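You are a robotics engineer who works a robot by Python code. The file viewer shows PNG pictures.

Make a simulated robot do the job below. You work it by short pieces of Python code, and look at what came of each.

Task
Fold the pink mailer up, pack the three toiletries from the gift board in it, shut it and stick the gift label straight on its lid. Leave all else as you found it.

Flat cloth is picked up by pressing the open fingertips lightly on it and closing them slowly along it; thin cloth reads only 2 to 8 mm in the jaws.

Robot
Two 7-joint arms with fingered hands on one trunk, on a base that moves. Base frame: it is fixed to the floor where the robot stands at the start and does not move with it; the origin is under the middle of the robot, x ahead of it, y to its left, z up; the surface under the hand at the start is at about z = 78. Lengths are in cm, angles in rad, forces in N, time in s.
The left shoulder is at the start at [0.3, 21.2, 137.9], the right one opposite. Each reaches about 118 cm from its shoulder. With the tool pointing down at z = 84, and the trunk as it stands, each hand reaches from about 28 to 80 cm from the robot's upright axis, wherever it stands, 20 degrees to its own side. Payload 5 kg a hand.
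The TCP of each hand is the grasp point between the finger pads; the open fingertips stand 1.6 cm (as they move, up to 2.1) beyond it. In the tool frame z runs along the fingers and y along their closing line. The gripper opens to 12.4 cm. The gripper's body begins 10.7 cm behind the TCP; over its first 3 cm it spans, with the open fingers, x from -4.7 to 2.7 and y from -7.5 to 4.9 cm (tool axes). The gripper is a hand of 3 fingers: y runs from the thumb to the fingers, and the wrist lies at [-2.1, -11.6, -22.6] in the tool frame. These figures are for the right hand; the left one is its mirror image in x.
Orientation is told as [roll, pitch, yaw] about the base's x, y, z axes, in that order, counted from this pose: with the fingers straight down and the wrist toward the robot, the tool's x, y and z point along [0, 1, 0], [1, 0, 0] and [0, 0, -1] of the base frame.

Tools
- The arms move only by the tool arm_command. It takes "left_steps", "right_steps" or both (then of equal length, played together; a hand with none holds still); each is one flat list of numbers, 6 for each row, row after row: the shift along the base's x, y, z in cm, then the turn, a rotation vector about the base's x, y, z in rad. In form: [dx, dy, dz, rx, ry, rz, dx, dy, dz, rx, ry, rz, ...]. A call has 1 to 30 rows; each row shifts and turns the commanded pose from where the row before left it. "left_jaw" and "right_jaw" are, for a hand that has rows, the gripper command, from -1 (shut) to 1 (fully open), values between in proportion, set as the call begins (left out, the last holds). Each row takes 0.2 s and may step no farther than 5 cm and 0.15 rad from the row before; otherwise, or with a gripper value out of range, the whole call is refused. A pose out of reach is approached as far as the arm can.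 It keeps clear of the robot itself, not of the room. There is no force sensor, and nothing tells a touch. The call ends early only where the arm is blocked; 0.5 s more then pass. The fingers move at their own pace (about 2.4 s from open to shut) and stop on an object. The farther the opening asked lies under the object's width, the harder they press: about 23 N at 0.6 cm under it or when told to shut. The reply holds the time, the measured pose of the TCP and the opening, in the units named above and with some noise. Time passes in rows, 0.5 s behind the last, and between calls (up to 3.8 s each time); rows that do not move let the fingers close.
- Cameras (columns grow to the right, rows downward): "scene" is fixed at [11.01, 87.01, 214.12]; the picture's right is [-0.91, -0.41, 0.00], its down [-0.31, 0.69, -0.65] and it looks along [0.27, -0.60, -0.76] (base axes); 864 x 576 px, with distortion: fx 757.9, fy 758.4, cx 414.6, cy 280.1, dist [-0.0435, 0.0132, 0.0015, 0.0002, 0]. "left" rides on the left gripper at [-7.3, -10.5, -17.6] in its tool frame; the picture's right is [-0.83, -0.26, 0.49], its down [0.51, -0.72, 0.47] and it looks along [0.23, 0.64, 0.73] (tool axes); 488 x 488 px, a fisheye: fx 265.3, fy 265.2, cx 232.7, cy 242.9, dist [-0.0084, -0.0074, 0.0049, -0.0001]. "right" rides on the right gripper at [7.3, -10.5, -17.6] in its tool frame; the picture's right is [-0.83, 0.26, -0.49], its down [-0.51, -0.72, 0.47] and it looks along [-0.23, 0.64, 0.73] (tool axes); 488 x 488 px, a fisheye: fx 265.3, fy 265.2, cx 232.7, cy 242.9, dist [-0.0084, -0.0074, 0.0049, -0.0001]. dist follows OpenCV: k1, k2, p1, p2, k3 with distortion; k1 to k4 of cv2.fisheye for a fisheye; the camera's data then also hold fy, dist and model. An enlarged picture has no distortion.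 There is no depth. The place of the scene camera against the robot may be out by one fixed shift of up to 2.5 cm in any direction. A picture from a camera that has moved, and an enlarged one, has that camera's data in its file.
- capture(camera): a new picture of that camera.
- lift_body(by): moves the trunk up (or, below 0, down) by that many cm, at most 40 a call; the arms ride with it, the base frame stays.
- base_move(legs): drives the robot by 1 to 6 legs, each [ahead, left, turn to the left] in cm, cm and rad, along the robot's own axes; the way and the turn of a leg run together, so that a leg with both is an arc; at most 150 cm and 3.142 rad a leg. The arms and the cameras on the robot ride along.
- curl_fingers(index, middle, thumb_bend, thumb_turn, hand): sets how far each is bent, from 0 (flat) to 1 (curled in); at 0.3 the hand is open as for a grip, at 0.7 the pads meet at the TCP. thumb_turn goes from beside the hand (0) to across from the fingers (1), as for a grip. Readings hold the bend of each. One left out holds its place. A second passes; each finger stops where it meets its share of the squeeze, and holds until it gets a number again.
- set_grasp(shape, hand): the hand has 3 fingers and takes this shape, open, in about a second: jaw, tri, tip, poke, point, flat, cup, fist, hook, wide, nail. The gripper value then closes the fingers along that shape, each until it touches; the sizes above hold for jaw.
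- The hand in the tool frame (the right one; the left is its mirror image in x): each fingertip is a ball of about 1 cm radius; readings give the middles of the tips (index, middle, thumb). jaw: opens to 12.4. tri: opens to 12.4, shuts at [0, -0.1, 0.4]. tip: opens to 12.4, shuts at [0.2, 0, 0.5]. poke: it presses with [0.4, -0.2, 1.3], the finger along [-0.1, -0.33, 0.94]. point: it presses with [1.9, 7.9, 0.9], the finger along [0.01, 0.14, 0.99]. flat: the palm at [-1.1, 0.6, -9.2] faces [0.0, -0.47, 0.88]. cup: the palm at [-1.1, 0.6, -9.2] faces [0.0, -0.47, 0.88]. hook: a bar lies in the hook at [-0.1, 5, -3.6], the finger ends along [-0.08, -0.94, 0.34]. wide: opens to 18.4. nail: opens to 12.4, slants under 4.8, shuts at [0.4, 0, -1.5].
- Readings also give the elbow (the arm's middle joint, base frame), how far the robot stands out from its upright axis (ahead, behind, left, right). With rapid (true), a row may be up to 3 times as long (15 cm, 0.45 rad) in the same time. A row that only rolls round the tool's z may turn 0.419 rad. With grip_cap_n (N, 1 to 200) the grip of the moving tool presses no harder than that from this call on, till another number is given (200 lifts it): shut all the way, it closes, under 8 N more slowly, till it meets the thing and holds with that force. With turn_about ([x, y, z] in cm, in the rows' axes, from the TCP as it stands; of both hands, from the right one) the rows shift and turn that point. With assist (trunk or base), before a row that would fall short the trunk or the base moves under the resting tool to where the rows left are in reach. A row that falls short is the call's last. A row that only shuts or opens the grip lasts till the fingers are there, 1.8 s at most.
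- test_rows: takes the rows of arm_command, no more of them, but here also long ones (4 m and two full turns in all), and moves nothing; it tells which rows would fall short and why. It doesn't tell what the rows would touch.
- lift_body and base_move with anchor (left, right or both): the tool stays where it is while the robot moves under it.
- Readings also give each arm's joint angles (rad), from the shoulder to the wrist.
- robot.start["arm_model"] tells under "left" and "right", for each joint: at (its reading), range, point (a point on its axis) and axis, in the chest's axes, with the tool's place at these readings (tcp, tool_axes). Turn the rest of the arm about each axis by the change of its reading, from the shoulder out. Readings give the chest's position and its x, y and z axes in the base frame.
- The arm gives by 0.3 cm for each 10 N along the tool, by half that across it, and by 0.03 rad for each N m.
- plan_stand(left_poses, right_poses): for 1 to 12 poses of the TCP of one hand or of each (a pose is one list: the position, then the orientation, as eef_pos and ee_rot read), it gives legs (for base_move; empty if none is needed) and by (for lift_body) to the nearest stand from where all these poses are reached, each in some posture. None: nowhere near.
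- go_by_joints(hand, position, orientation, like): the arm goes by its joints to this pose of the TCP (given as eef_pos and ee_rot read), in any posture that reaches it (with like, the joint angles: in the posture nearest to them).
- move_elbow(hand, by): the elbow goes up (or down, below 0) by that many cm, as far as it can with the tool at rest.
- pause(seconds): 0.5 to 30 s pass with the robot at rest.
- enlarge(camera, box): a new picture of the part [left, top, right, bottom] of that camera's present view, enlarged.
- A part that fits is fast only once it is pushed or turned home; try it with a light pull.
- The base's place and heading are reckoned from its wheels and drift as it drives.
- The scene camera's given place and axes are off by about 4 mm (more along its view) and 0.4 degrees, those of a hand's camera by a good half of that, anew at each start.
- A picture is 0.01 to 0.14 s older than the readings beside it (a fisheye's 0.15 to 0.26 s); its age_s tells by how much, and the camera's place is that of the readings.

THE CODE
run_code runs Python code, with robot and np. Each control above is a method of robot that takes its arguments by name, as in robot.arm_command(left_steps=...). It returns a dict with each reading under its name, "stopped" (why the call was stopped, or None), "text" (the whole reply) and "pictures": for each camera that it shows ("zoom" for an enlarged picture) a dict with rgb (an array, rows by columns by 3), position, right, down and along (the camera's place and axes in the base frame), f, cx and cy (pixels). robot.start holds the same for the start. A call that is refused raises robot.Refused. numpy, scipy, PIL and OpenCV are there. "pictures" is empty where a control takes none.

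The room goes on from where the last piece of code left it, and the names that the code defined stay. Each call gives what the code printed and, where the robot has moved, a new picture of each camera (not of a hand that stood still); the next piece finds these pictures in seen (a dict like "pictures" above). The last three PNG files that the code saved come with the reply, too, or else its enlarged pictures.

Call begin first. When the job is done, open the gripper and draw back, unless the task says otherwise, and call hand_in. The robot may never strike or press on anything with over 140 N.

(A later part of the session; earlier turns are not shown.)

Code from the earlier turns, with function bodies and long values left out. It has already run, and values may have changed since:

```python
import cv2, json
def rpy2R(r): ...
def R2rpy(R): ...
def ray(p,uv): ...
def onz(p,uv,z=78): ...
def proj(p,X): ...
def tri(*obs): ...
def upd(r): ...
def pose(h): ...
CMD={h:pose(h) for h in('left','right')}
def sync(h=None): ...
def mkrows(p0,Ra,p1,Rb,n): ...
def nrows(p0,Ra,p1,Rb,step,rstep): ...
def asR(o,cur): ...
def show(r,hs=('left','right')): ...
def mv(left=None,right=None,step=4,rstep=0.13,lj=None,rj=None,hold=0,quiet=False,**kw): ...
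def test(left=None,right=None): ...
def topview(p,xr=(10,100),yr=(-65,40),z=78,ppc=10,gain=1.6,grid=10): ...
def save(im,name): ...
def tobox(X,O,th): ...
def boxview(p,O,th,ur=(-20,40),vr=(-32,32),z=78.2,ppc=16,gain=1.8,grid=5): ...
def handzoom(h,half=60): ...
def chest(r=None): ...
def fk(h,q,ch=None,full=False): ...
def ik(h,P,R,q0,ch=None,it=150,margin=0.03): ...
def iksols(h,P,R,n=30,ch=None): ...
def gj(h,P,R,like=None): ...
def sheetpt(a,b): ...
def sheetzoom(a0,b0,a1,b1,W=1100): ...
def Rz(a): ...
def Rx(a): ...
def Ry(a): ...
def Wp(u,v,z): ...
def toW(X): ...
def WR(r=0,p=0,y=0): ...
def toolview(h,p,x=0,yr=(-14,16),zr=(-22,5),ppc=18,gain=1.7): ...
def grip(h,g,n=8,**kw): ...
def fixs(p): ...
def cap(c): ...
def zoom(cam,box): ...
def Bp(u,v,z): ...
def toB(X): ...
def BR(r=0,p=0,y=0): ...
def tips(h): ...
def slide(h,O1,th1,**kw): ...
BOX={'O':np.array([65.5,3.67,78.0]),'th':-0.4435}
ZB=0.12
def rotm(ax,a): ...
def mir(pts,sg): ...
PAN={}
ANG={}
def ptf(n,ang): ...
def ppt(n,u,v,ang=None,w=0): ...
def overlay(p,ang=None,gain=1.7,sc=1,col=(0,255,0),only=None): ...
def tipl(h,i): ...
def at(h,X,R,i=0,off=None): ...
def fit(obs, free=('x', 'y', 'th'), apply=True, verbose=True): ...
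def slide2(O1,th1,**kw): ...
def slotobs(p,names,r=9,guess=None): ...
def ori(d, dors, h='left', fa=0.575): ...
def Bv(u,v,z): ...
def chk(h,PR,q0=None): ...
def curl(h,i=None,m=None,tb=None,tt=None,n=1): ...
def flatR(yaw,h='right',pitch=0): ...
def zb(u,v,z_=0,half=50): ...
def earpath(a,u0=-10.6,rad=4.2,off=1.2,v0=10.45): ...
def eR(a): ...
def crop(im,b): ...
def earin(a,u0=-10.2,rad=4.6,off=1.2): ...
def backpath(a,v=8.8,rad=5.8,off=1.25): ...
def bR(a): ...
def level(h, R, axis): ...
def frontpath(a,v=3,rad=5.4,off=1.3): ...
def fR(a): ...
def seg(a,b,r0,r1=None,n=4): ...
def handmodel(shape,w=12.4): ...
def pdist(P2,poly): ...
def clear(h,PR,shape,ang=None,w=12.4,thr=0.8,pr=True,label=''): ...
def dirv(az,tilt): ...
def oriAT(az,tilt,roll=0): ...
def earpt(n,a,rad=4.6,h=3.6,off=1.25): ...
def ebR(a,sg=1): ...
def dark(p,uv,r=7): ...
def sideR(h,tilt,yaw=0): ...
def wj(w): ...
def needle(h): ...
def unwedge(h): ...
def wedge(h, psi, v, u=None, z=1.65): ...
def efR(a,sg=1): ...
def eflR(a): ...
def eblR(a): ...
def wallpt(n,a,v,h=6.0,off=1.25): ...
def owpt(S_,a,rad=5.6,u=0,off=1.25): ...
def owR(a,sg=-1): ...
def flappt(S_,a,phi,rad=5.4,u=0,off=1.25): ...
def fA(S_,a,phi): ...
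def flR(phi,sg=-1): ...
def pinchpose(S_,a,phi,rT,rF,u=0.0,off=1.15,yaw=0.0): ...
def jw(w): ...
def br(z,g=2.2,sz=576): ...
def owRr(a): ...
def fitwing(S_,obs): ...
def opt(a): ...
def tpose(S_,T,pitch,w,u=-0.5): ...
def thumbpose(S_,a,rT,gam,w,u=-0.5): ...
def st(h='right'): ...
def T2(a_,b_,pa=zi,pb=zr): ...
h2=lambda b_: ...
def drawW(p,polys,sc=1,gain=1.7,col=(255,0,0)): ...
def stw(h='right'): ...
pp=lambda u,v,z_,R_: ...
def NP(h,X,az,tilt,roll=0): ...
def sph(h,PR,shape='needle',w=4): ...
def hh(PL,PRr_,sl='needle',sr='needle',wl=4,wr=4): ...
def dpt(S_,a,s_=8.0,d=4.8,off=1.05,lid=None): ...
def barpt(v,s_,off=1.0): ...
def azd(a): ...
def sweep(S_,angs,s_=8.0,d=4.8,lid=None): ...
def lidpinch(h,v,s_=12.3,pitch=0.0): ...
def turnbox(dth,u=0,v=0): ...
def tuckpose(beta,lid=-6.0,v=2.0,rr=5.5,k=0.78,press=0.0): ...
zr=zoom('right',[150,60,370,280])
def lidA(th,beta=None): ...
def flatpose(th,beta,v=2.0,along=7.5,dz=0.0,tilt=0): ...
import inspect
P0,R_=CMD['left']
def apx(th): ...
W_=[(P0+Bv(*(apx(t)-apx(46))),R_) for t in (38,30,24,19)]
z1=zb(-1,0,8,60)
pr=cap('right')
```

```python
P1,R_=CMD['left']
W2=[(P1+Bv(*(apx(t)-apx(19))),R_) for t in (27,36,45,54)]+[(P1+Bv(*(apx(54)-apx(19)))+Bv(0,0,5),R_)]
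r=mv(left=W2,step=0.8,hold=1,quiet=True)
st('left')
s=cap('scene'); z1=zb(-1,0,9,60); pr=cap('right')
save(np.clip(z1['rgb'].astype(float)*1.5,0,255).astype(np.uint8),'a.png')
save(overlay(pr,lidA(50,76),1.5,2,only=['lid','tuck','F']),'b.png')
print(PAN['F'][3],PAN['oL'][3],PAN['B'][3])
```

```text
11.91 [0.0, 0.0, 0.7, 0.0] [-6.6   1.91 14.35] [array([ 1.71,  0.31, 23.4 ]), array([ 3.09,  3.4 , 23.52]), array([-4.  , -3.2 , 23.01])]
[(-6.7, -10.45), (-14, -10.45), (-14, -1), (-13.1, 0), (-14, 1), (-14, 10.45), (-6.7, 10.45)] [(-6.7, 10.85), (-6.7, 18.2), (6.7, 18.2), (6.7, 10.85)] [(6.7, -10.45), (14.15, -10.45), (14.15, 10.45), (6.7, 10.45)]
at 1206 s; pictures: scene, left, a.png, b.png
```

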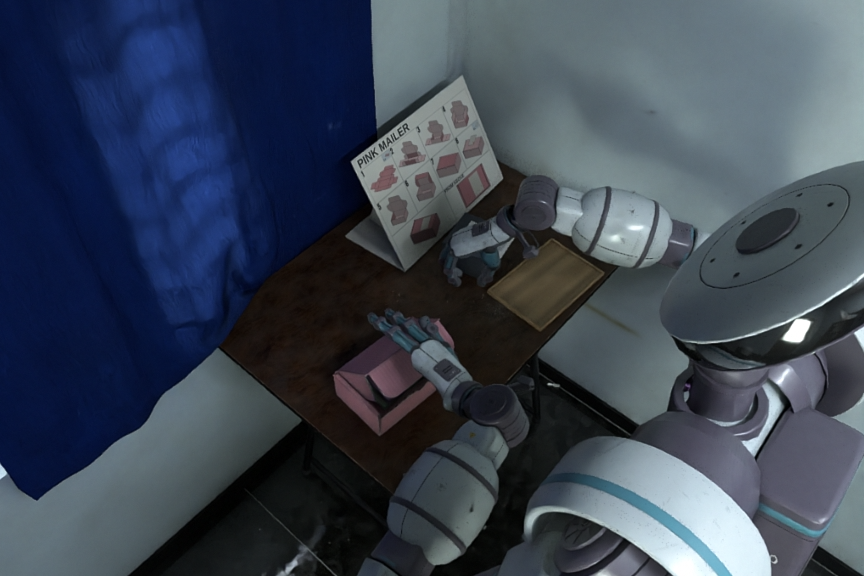

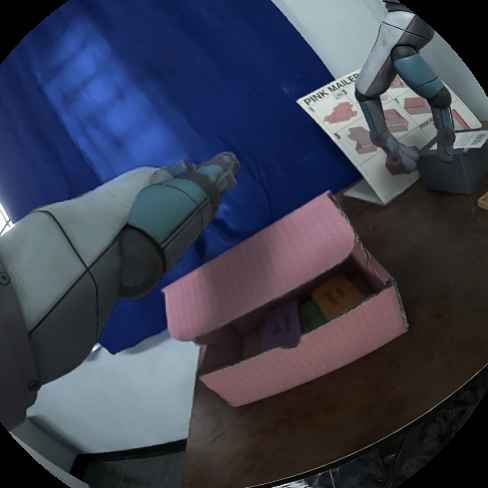

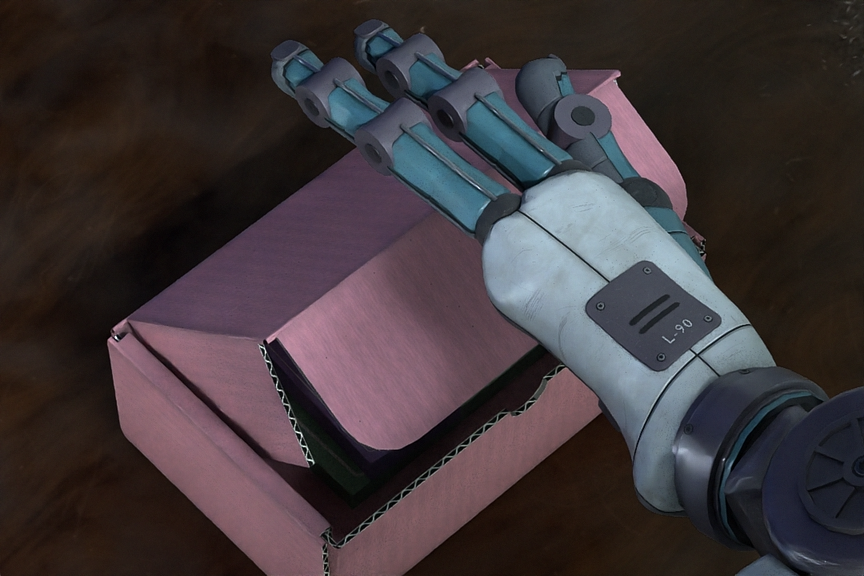

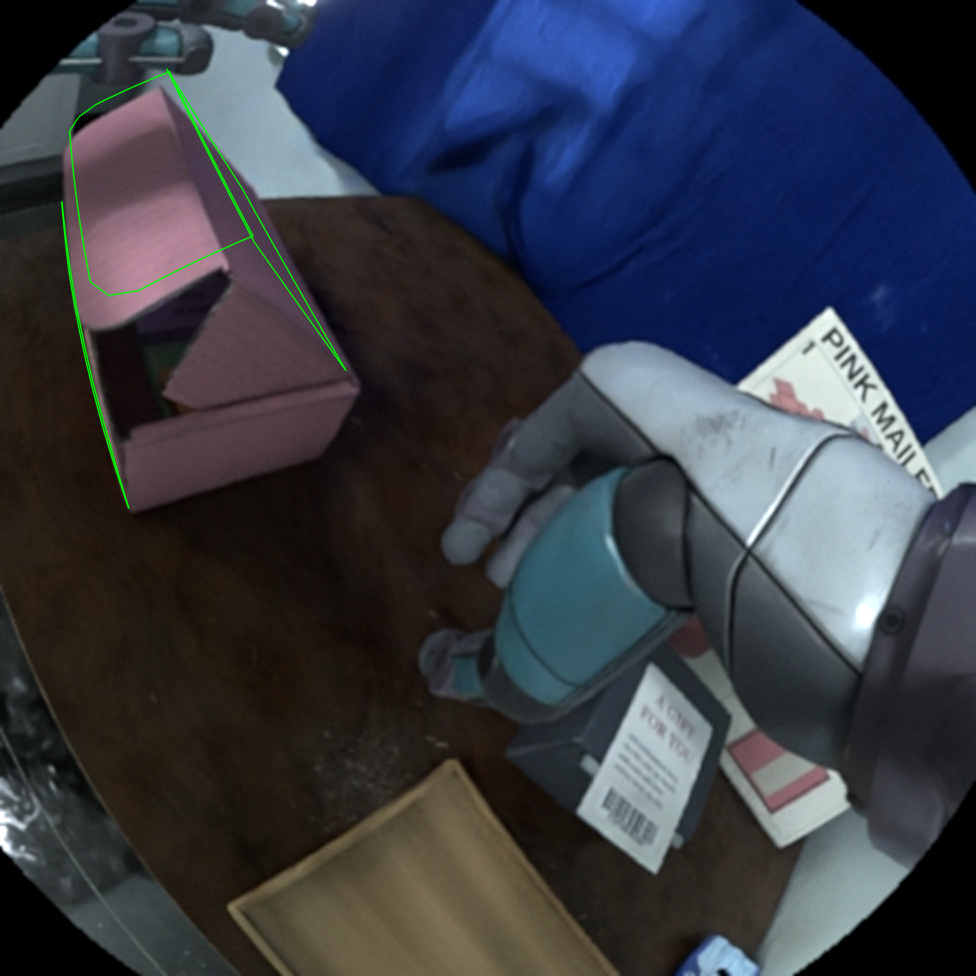

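```python
pl=cap('left')
ANG['lid']=180-ANG['B']-42
obs=[(z1,'lid',14.15,9.65,(128,319)),(z1,'lid',14.15,-9.65,(474,62)),(z1,'lid',27.15,9.65,(266,342)),(z1,'lid',27.15,-9.65,(620,71)),(z1,'F',-14,10.45,(333,545)),
     (pr,'lid',27.15,-9.65,h2((228,272)) if False else (113.8,135.8)),(pr,'lid',27.15,9.65,(81.3,43.3)),
     (pl,'lid',27.15,9.65,(163,290)),(pl,'lid',27.15,-9.65,(331,191))]
fit(obs,('x','y','th','lid','F'))
print(180-ANG['B']-ANG['lid'])
save(overlay(z1,ANG,1.5,1,only=['lid','tuck','F','oL','dL']),'a.png')
save(overlay(pr,ANG,1.5,2,only=['lid','tuck','F','oR','dR']),'b.png')
save(overlay(pl,ANG,1.5,2,only=['lid','tuck','F']),'c.png')
```

```text
{'x': 51.835, 'y': 8.126, 'th': -0.406, 'lid': 48.934, 'F': 83.923} res [0.33 0.43 0.22 0.16 0.22 0.16 0.13 0.09 0.19] W [49.93  5.23 78.  ] -0.126
42.26642821392847
at 1206 s; pictures: a.png, b.png, c.png
```

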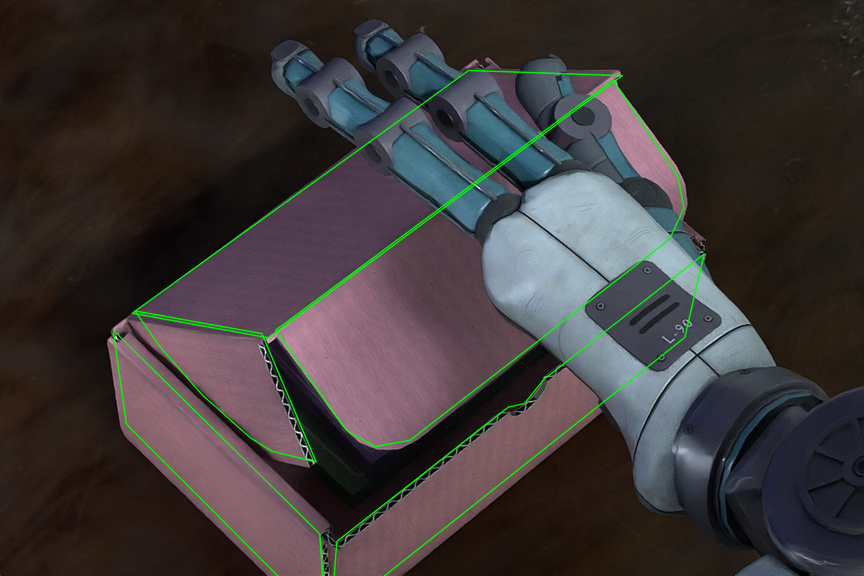

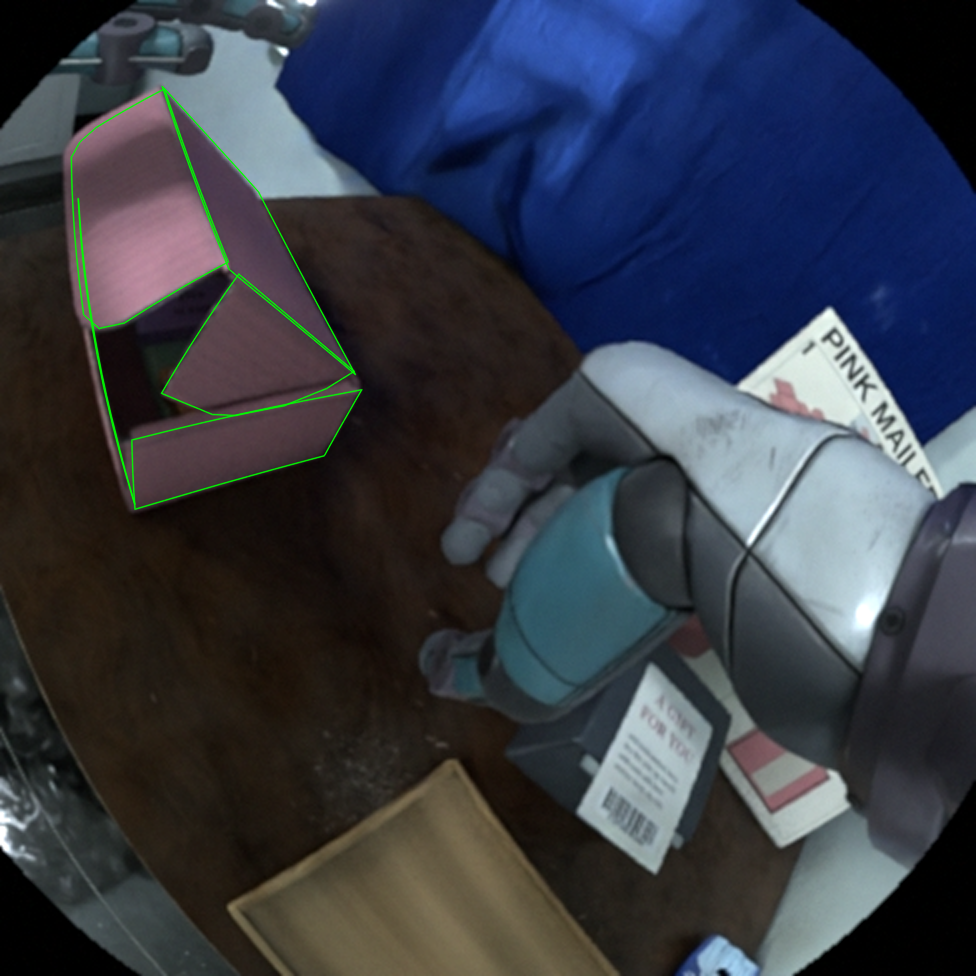

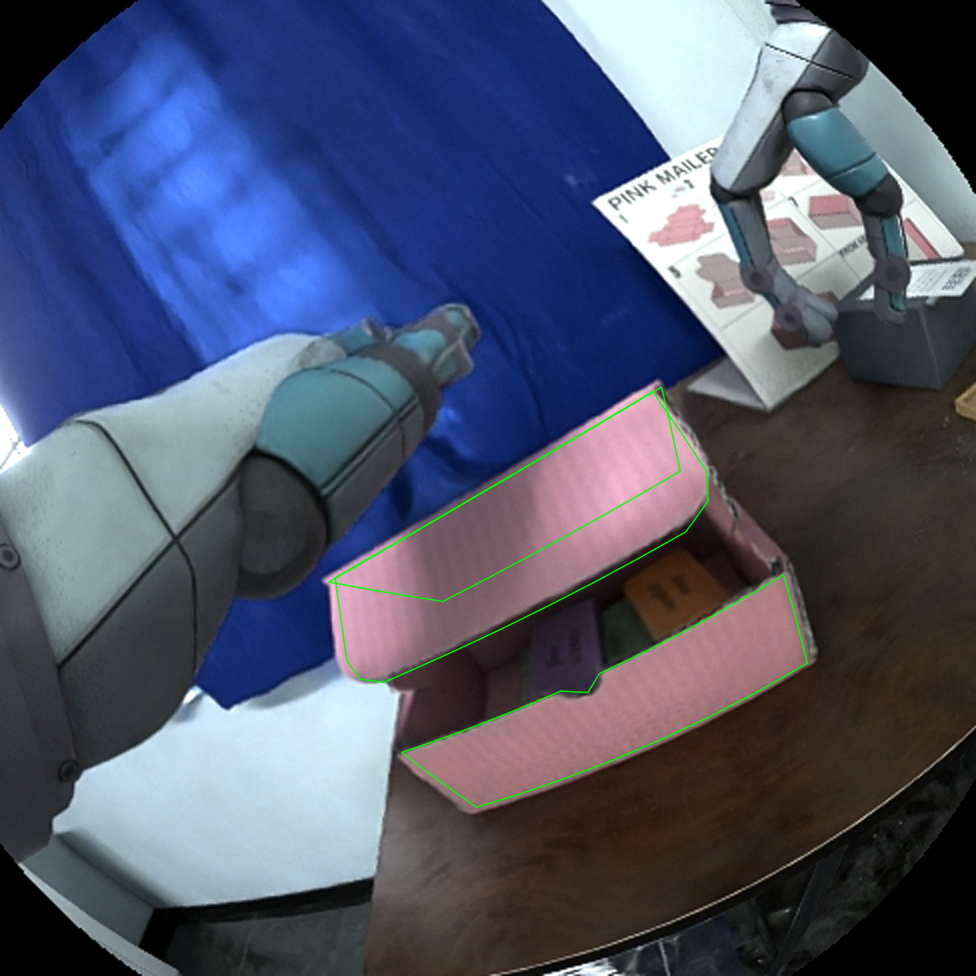

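```python
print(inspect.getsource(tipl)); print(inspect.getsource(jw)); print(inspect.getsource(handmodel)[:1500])
P1,R_=CMD['left']
r=mv(left=(P1+Bv(-3,0,9),BR(0,np.radians(-20),0)),quiet=True)
r=upd(robot.set_grasp(shape='jaw',hand='left')); 
r=mv(left=(Bp(-3,0,24),BR(0,0,0)),lj=jw(7.2),hold=3,quiet=True)
st('left'); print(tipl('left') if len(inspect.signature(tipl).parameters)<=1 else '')
```

```text
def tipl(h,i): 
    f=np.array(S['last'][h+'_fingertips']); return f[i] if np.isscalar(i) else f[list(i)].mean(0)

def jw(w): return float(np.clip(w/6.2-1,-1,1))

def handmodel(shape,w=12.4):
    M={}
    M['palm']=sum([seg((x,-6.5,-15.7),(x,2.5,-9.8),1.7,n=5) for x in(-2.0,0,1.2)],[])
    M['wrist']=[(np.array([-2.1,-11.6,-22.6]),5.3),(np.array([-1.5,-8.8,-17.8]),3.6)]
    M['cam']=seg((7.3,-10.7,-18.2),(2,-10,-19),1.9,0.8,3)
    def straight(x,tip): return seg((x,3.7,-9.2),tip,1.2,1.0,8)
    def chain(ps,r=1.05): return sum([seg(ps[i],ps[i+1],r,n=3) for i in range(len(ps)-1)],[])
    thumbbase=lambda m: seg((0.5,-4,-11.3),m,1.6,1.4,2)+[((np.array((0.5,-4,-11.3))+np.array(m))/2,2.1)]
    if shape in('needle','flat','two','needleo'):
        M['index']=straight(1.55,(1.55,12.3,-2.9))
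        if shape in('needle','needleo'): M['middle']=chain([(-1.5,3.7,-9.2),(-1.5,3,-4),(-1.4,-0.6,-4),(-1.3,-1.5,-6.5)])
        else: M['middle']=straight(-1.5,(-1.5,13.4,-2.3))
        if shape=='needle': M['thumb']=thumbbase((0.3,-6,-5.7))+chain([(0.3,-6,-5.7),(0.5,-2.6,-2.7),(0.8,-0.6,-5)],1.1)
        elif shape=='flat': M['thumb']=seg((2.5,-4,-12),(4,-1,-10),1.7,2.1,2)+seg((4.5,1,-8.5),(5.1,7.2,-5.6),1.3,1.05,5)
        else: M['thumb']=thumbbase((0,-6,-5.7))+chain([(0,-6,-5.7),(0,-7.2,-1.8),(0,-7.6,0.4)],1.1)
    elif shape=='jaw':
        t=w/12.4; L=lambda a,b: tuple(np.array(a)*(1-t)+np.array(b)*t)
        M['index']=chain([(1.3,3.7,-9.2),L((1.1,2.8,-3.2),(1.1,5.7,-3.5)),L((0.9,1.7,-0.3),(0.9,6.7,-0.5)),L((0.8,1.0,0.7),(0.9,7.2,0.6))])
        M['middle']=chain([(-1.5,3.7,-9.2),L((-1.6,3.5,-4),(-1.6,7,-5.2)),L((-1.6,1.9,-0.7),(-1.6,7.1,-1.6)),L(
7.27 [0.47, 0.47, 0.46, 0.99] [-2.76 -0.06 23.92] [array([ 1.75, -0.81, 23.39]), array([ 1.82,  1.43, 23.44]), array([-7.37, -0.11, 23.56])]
at 1210 s; pictures: scene, left
```

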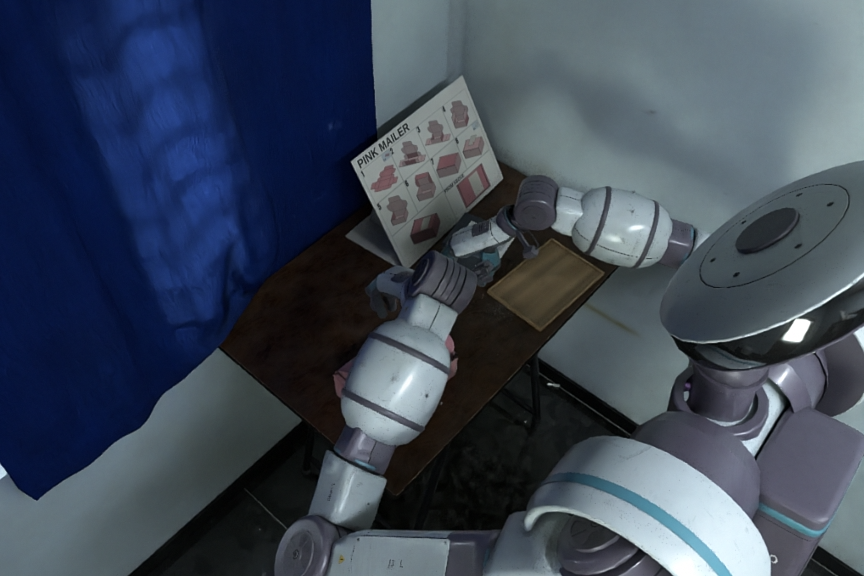

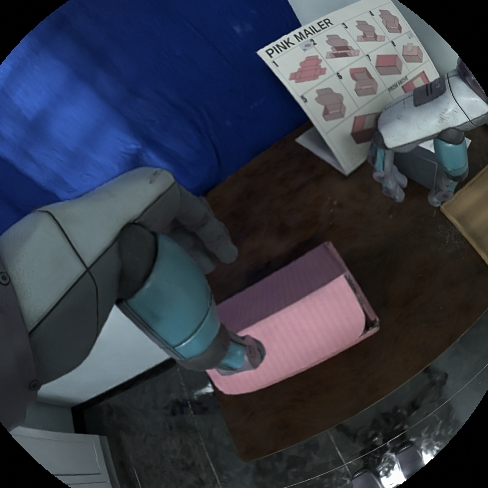

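```python
def astride(th,beta,r1=5.2,r2=4.7,v=0.0,off=1.1):
    A_=lidA(th,beta)
    c1=ppt('lid',27.15-r1,v,A_,0.12-0.12-off) ; c2=ppt('tuck',27.15+r2,v,A_,-off)
    D=np.linalg.norm(c1-c2); y=(c1-c2)/D; x=Bv(0,1,0); z_=np.cross(x,y)
    R_=np.column_stack([x,y,z_])
    return ((c1+c2)/2-0.45*z_,R_),D-1.9,A_
for th,b in [(42,75),(37,76),(36,88),(35,97),(34,104),(30,104),(26,103),(24,102)]:
    PR,w_,A_=astride(th,b)
    print(th,b,toB(PR[0]).round(2),'pitch',round(np.degrees(np.arctan2(PR[1][:,2]@Bv(1,0,0),-PR[1][2,2])),1),'w',round(w_,2),'tip',toB(ppt('tuck',33.85,0,A_,0)).round(2),'F',toB(ppt('F',-14,3,A_,0.24)).round(2))
    clear('left',PR,'jaw',A_,w=w_,thr=0.6)
print(np.linalg.det(PR[1]),ZB)
```

```text
42 75 [-2.72 -0.   14.56] pitch -6.4 w 7.3 tip [-8.42 -0.   12.62] F [-7.23  3.    7.4 ]
 [('index', 'lid', -0.2), ('middle', 'lid', -0.16), ('thumb', 'tuck', 0.13)]
37 76 [-3.28 -0.   13.66] pitch -0.9 w 7.26 tip [-8.73 -0.   11.18] F [-7.23  3.    7.4 ]
 [('index', 'lid', -0.2), ('middle', 'lid', -0.16), ('thumb', 'tuck', 0.13)]
36 88 [-3.16  0.   13.06] pitch 5.7 w 6.76 tip [-7.79 -0.    9.93] F [-7.23  3.    7.4 ]
 [('index', 'lid', -0.18), ('middle', 'lid', -0.15), ('thumb', 'tuck', 0.14)]
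35 97 [-3.02  0.   12.61] pitch 10.9 w 6.32 tip [-6.94 -0.    9.11] F [-7.23  3.    7.4 ]
 [('index', 'lid', -0.17), ('middle', 'lid', -0.14), ('thumb', 'tuck', 0.15)]
34 104 [-2.9  -0.   12.25] pitch 15.1 w 5.94 tip [-6.21 -0.    8.54] F [-7.23  3.    7.4 ]
 [('index', 'lid', -0.16), ('middle', 'lid', -0.13), ('thumb', 'tuck', 0.15)]
30 104 [-3.2  -0.   11.56] pitch 19.1 w 5.94 tip [-6.25 -0.    7.63] F [-7.23  3.    7.4 ]
 [('index', 'lid', -0.16), ('middle', 'lid', -0.13), ('thumb', 'tuck', 0.15)]
26 103 [-3.49  0.   10.87] pitch 22.7 w 5.99 tip [-6.34 -0.    6.74] F [-7.23  3.    7.4 ]
 [('index', 'lid', -0.17), ('middle', 'lid', -0.13), ('thumb', 'F', 0.58), ('thumb', 'tuck', 0.15)]
24 102 [-3.63  0.   10.53] pitch 24.2 w 6.05 tip [-6.41  0.    6.3 ] F [-7.23  3.    7.4 ]
 [('index', 'lid', -0.17), ('middle', 'lid', -0.13), ('thumb', 'F', 0.22), ('thumb', 'tuck', 0.15)]
1.0000000000000004 0.12
at 1210 s; pictures: none, as the robot has not moved
```

```python
PA,w_,A_=astride(42,75,off=1.0); PB,_,AB=astride(37,77,off=1.0)
r=mv(left=(PA[0]+np.array([0,0,2.5]),PA[1]),step=2,quiet=True)
r=mv(left=[PA,PB],step=0.5,hold=1,quiet=True)
st('left'); print(toB(PB[0]))
def look2(A_,box=(0,20,260,280)):
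    global pr,pl,zr
    pr=cap('right'); pl=cap('left'); zr=zoom('right',box)
    save(overlay(zr,A_,1.6,1,only=['lid','tuck','F']),'b.png'); save(overlay(pl,A_,1.6,2,only=['tuck','F']),'c.png')
look2(AB)
```

```text
7.17 [0.47, 0.47, 0.47, 1.0] [-3.17 -0.09 13.57] [array([ 1.34, -0.84, 13.02]), array([ 1.41,  1.4 , 13.06]), array([-7.91, -0.06, 13.37])]
[-3.27  0.   13.55]
at 1213 s; pictures: scene, left, b.png, c.png
```

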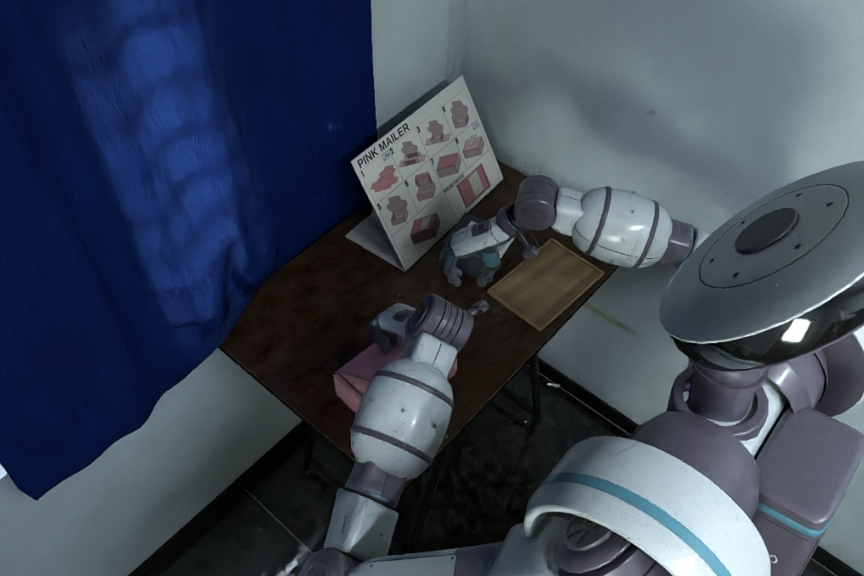

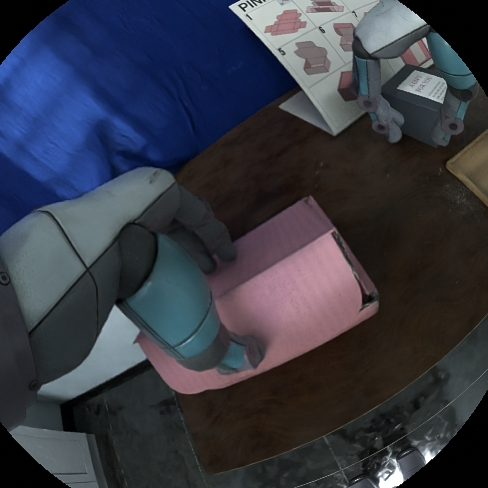

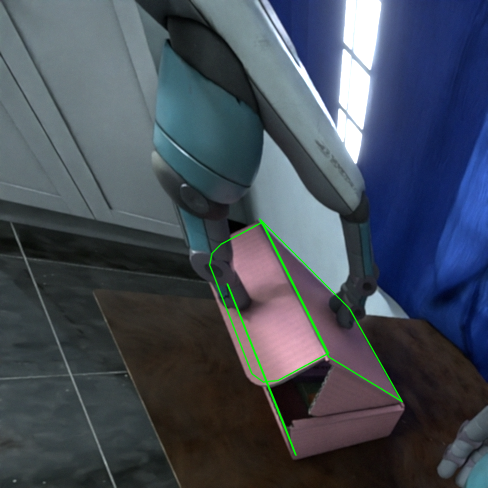

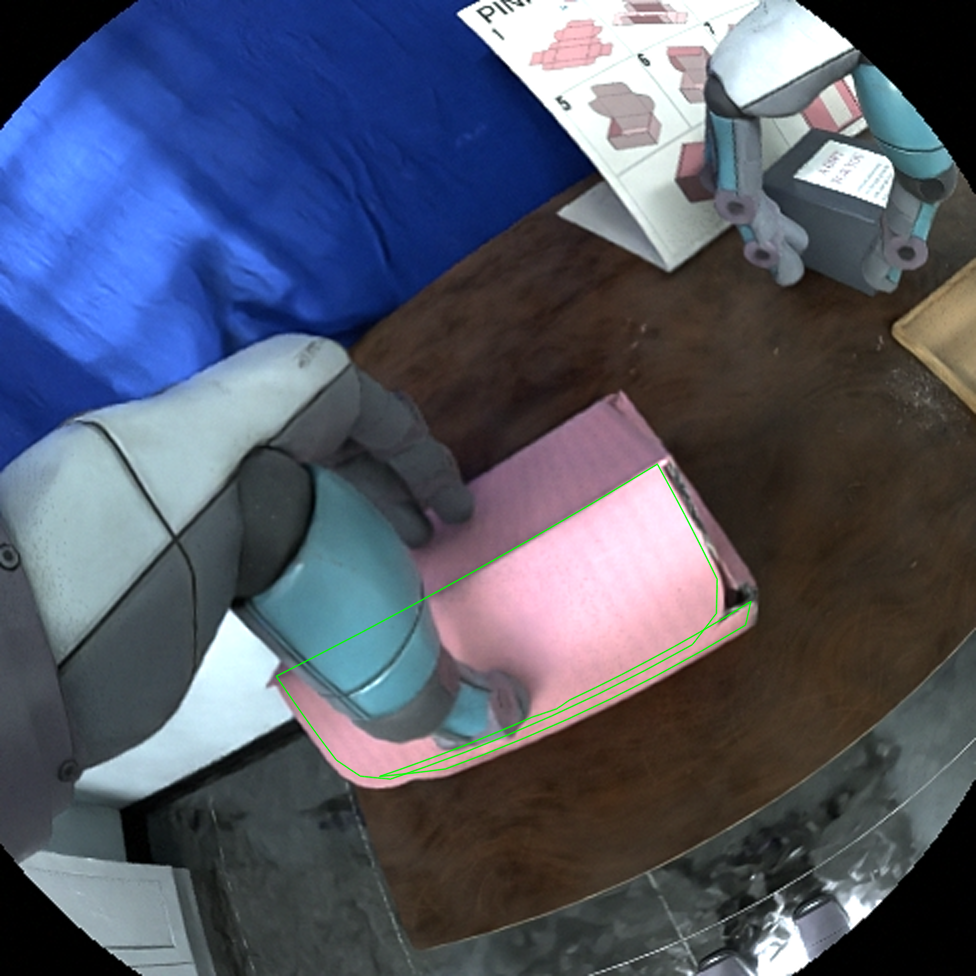

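```python
PC,wc,AC=astride(36,92,off=1.0); print(wc)
r=mv(left=PC,step=0.5,rstep=0.08,lj=jw(wc-0.1),hold=2,quiet=True)
st('left'); print(toB(PC[0]))
look2(AC,box=(10,70,210,270))
```

```text
6.42357194776166
6.34 [0.5, 0.5, 0.5, 1.0] [-2.83 -0.04 12.87] [array([ 1.28, -0.85, 12.88]), array([ 1.3 ,  1.45, 13.07]), array([-7.03, -0.03, 12.04])]
[-3.05 -0.   12.86]
at 1215 s; pictures: scene, left, b.png, c.png
```

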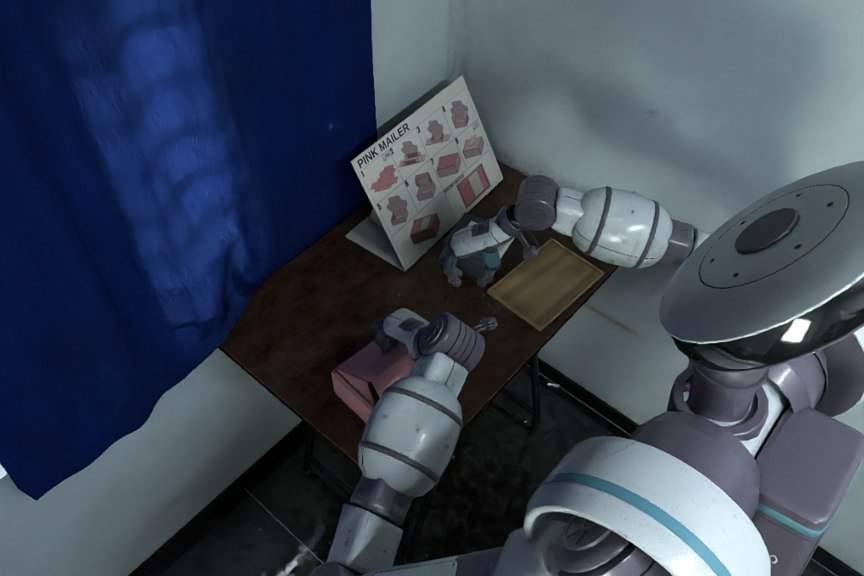

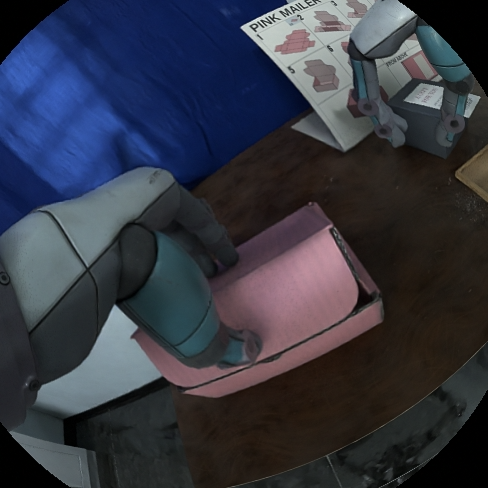

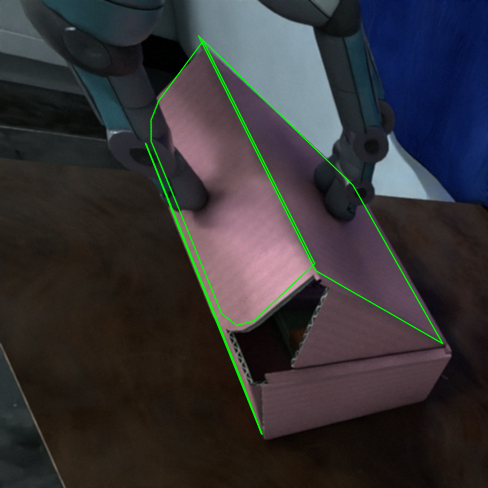

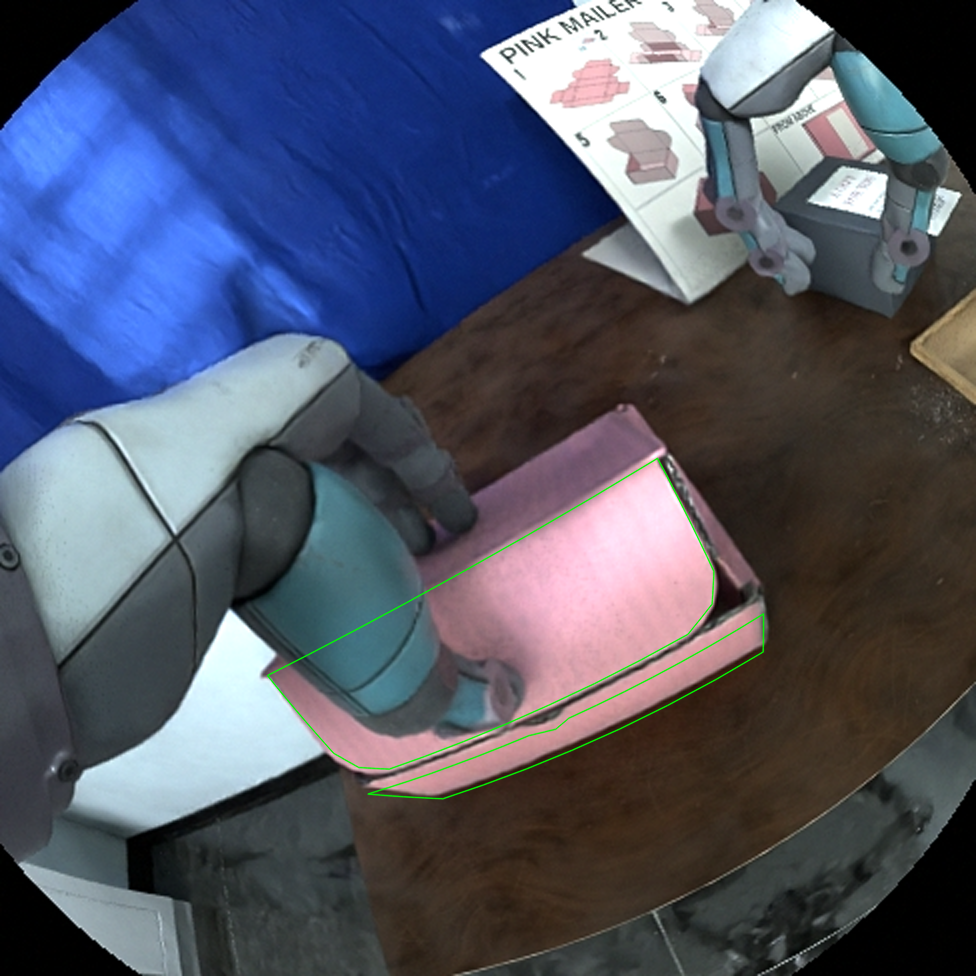

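```python
BOX['O']=BOX['O']+Bv(0.25,0,0)
PD,wd,AD=astride(35,106,off=1.0); print(wd)
r=mv(left=(PD[0]+Bv(-0.25,0,0),PD[1]),step=0.5,rstep=0.08,lj=jw(wd-0.2),hold=2,quiet=True)
st('left'); print(toB(PD[0]))
look2(AD,box=(10,70,210,270))
save(np.clip(zr['rgb'].astype(float)*1.7,0,255).astype(np.uint8),'a.png')
```

```text
5.665784978366602
5.19 [0.53, 0.52, 0.53, 1.0] [-2.82 -0.1  12.33] [array([ 0.79, -0.84, 12.73]), array([ 0.87,  1.46, 12.81]), array([-6.16, -0.09, 11.03])]
[-2.73 -0.   12.32]
at 1216 s; pictures: scene, left, b.png, c.png, a.png
```

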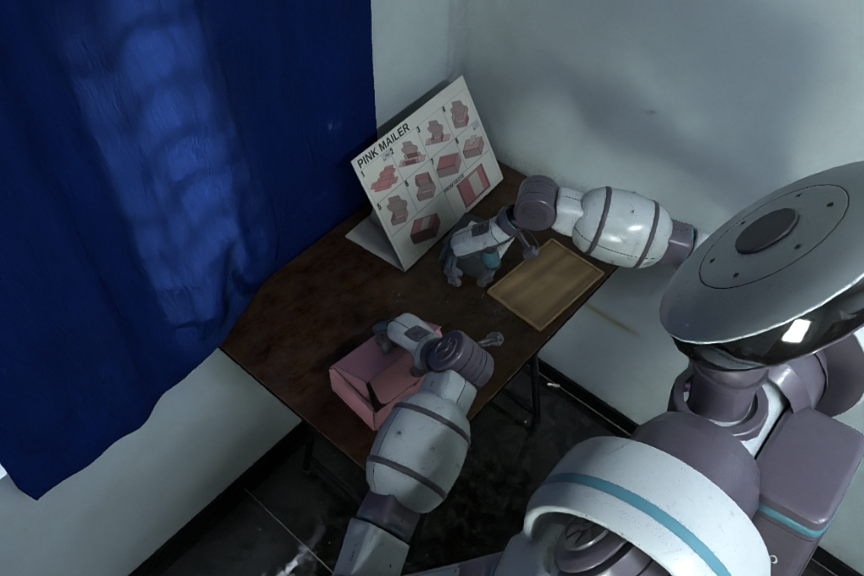

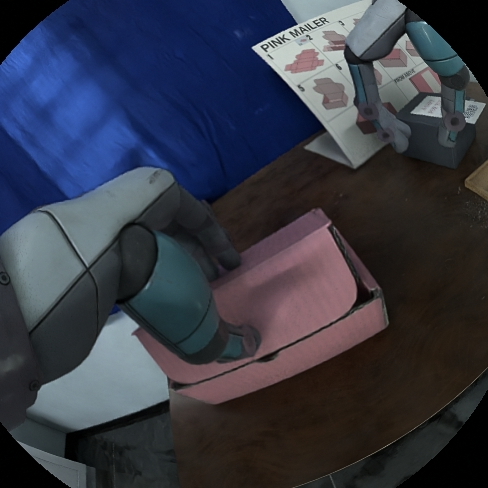

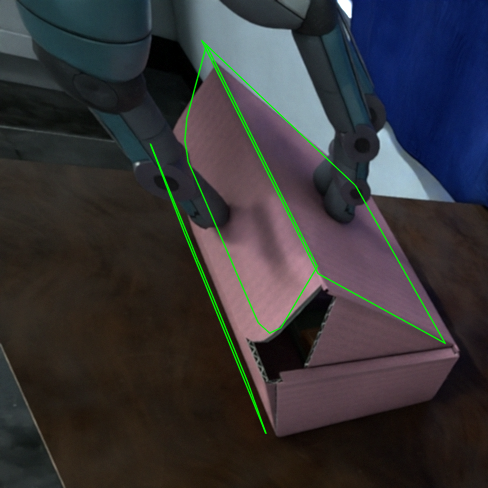

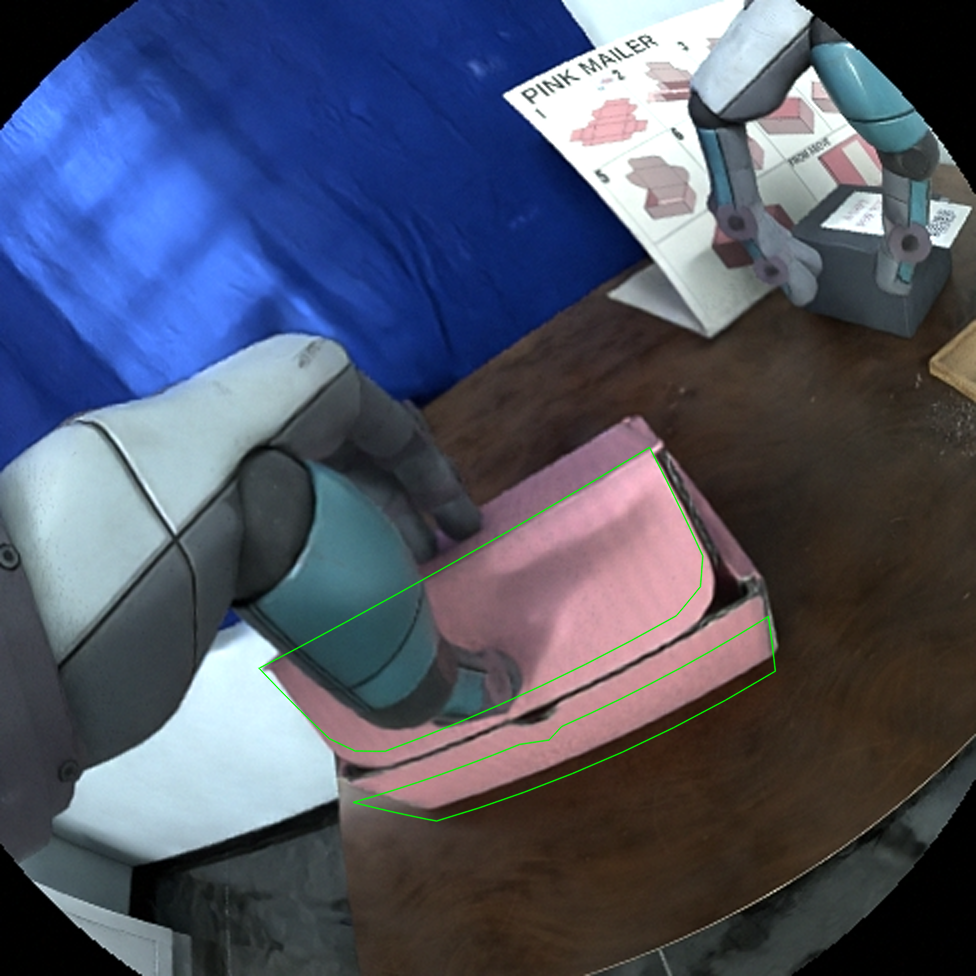

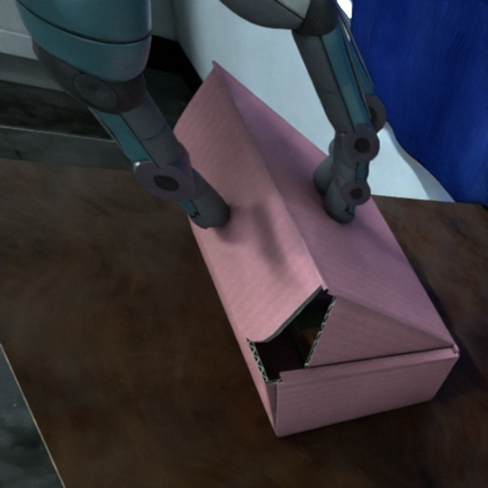

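```python
zr2=zoom('right',(55,150,145,240))
zl2=zoom('left',(270,200,410,340))
s=cap('scene'); z1=zb(0,6,7,36)
g=lambda p,k=1.7: np.clip(p['rgb'].astype(float)*k,0,255).astype(np.uint8)
save(g(z1,2),'a.png'); save(cv2.resize(g(zr2),None,fx=1.6,fy=1.6),'b.png'); save(cv2.resize(g(zl2),None,fx=1.6,fy=1.6),'c.png')
```

```text
at 1216 s; pictures: a.png, b.png, c.png
```

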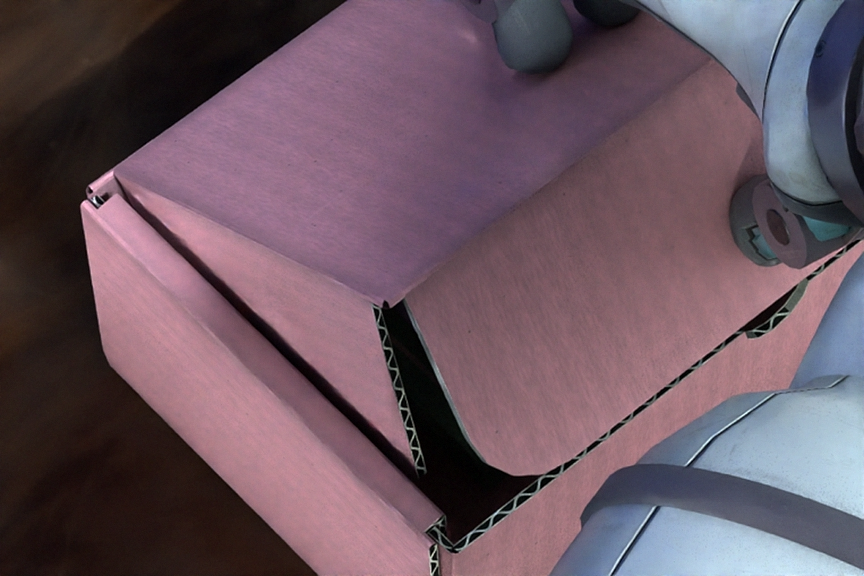

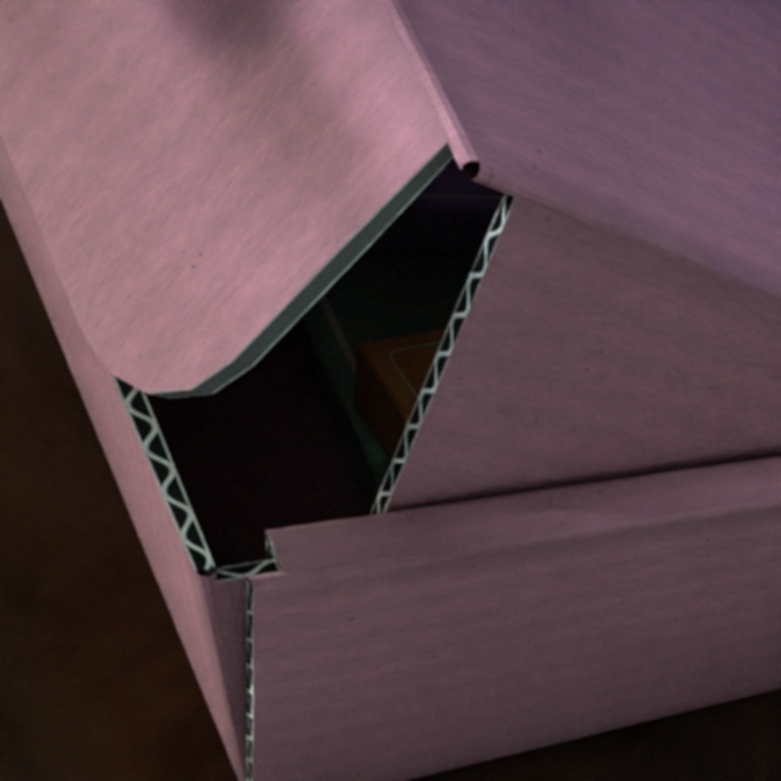

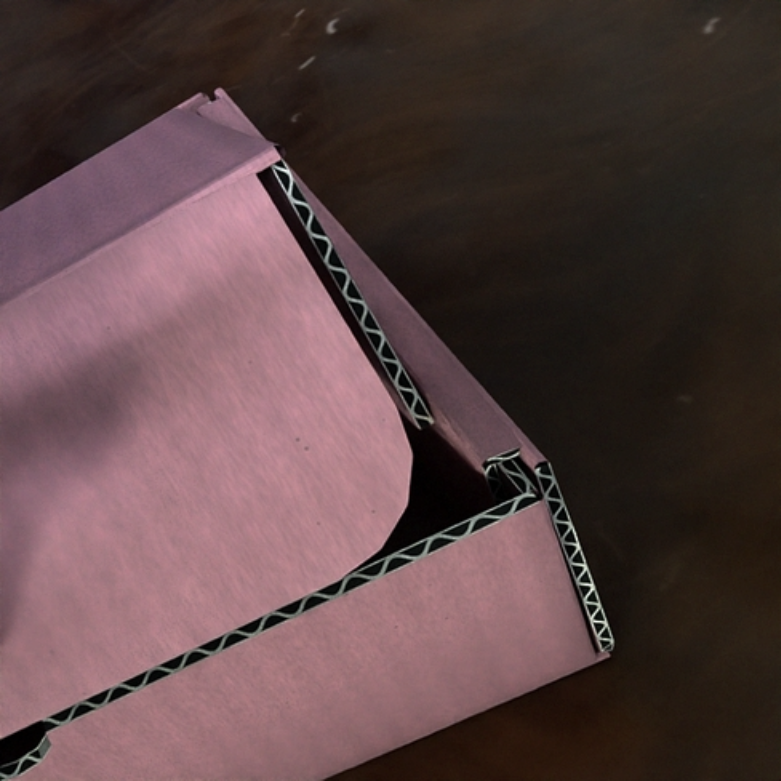

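```python
k=lambda p:((p[0]+0.5)/1.6-0.5,(p[1]+0.5)/1.6-0.5)
ANG.update(lidA(31,90))
obs=[(z1,'lid',14.15,9.65,(115,176)),(z1,'lid',27.15,9.65,(386,303)),(z1,'tuck',32,9.15,(483,462)),(z1,'tuck',33.2,8.55,(514,477)),(z1,'F',-14,10.45,(453,550)),(z1,'F',-14,1,(750,336)),(z1,'F',-14,-1,(806,283)),
 (zr2,'lid',27.15,-9.65,k((470,168))),(zr2,'tuck',32,-9.15,k((200,388))),(zr2,'tuck',33.2,-8.55,k((150,394))),(zr2,'tuck',33.85,-7.2,k((118,378))),(zr2,'F',-14,-10.45,k((208,570))),
 (zl2,'lid',27.15,-9.65,k((279,152))),(zl2,'tuck',32,-9.15,k((411,442))),(zl2,'tuck',33.2,-8.55,k((407,503))),(zl2,'tuck',33.85,-7.2,k((380,555))),(zl2,'F',-14,-10.45,k((538,499))),(zl2,'F',-14,-1,k((46,728))),(zl2,'lid',14.15,-9.65,k((197,110)))]
fit(obs,('x','y','th','lid','F','tuck'))
print('theta',180-ANG['B']-ANG['lid'],'tip',toB(ppt('tuck',33.85,0,ANG,0)).round(2),'F',toB(ppt('F',-14,3,ANG,0.24)).round(2))
st('left')
save(overlay(z1,ANG,2,1,only=['lid','tuck','F']),'a.png');save(overlay(zr2,ANG,1.7,1.6,only=['lid','tuck','F']),'b.png');save(overlay(zl2,ANG,1.7,1.6,only=['lid','tuck','F']),'c.png')
```

```text
{'x': 53.069, 'y': 7.465, 'th': -0.41, 'lid': 61.976, 'F': 83.257, 'tuck': 89.234} res [0.41 0.29 0.38 0.22 0.31 0.31 0.14 0.04 0.38 0.16 0.43 0.1  0.42 0.05 0.22 0.65 0.12 0.1  0.5 ] W [51.3   4.94 78.  ] -0.13
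theta 29.223662354902856 tip [-7.84 -0.    8.11] F [-7.32  3.    7.4 ]
5.19 [0.53, 0.52, 0.53, 1.0] [-3.96  0.01 12.33] [array([-0.35, -0.72, 12.73]), array([-0.29,  1.58, 12.81]), array([-7.31,  0.  , 11.03])]
at 1216 s; pictures: a.png, b.png, c.png
```

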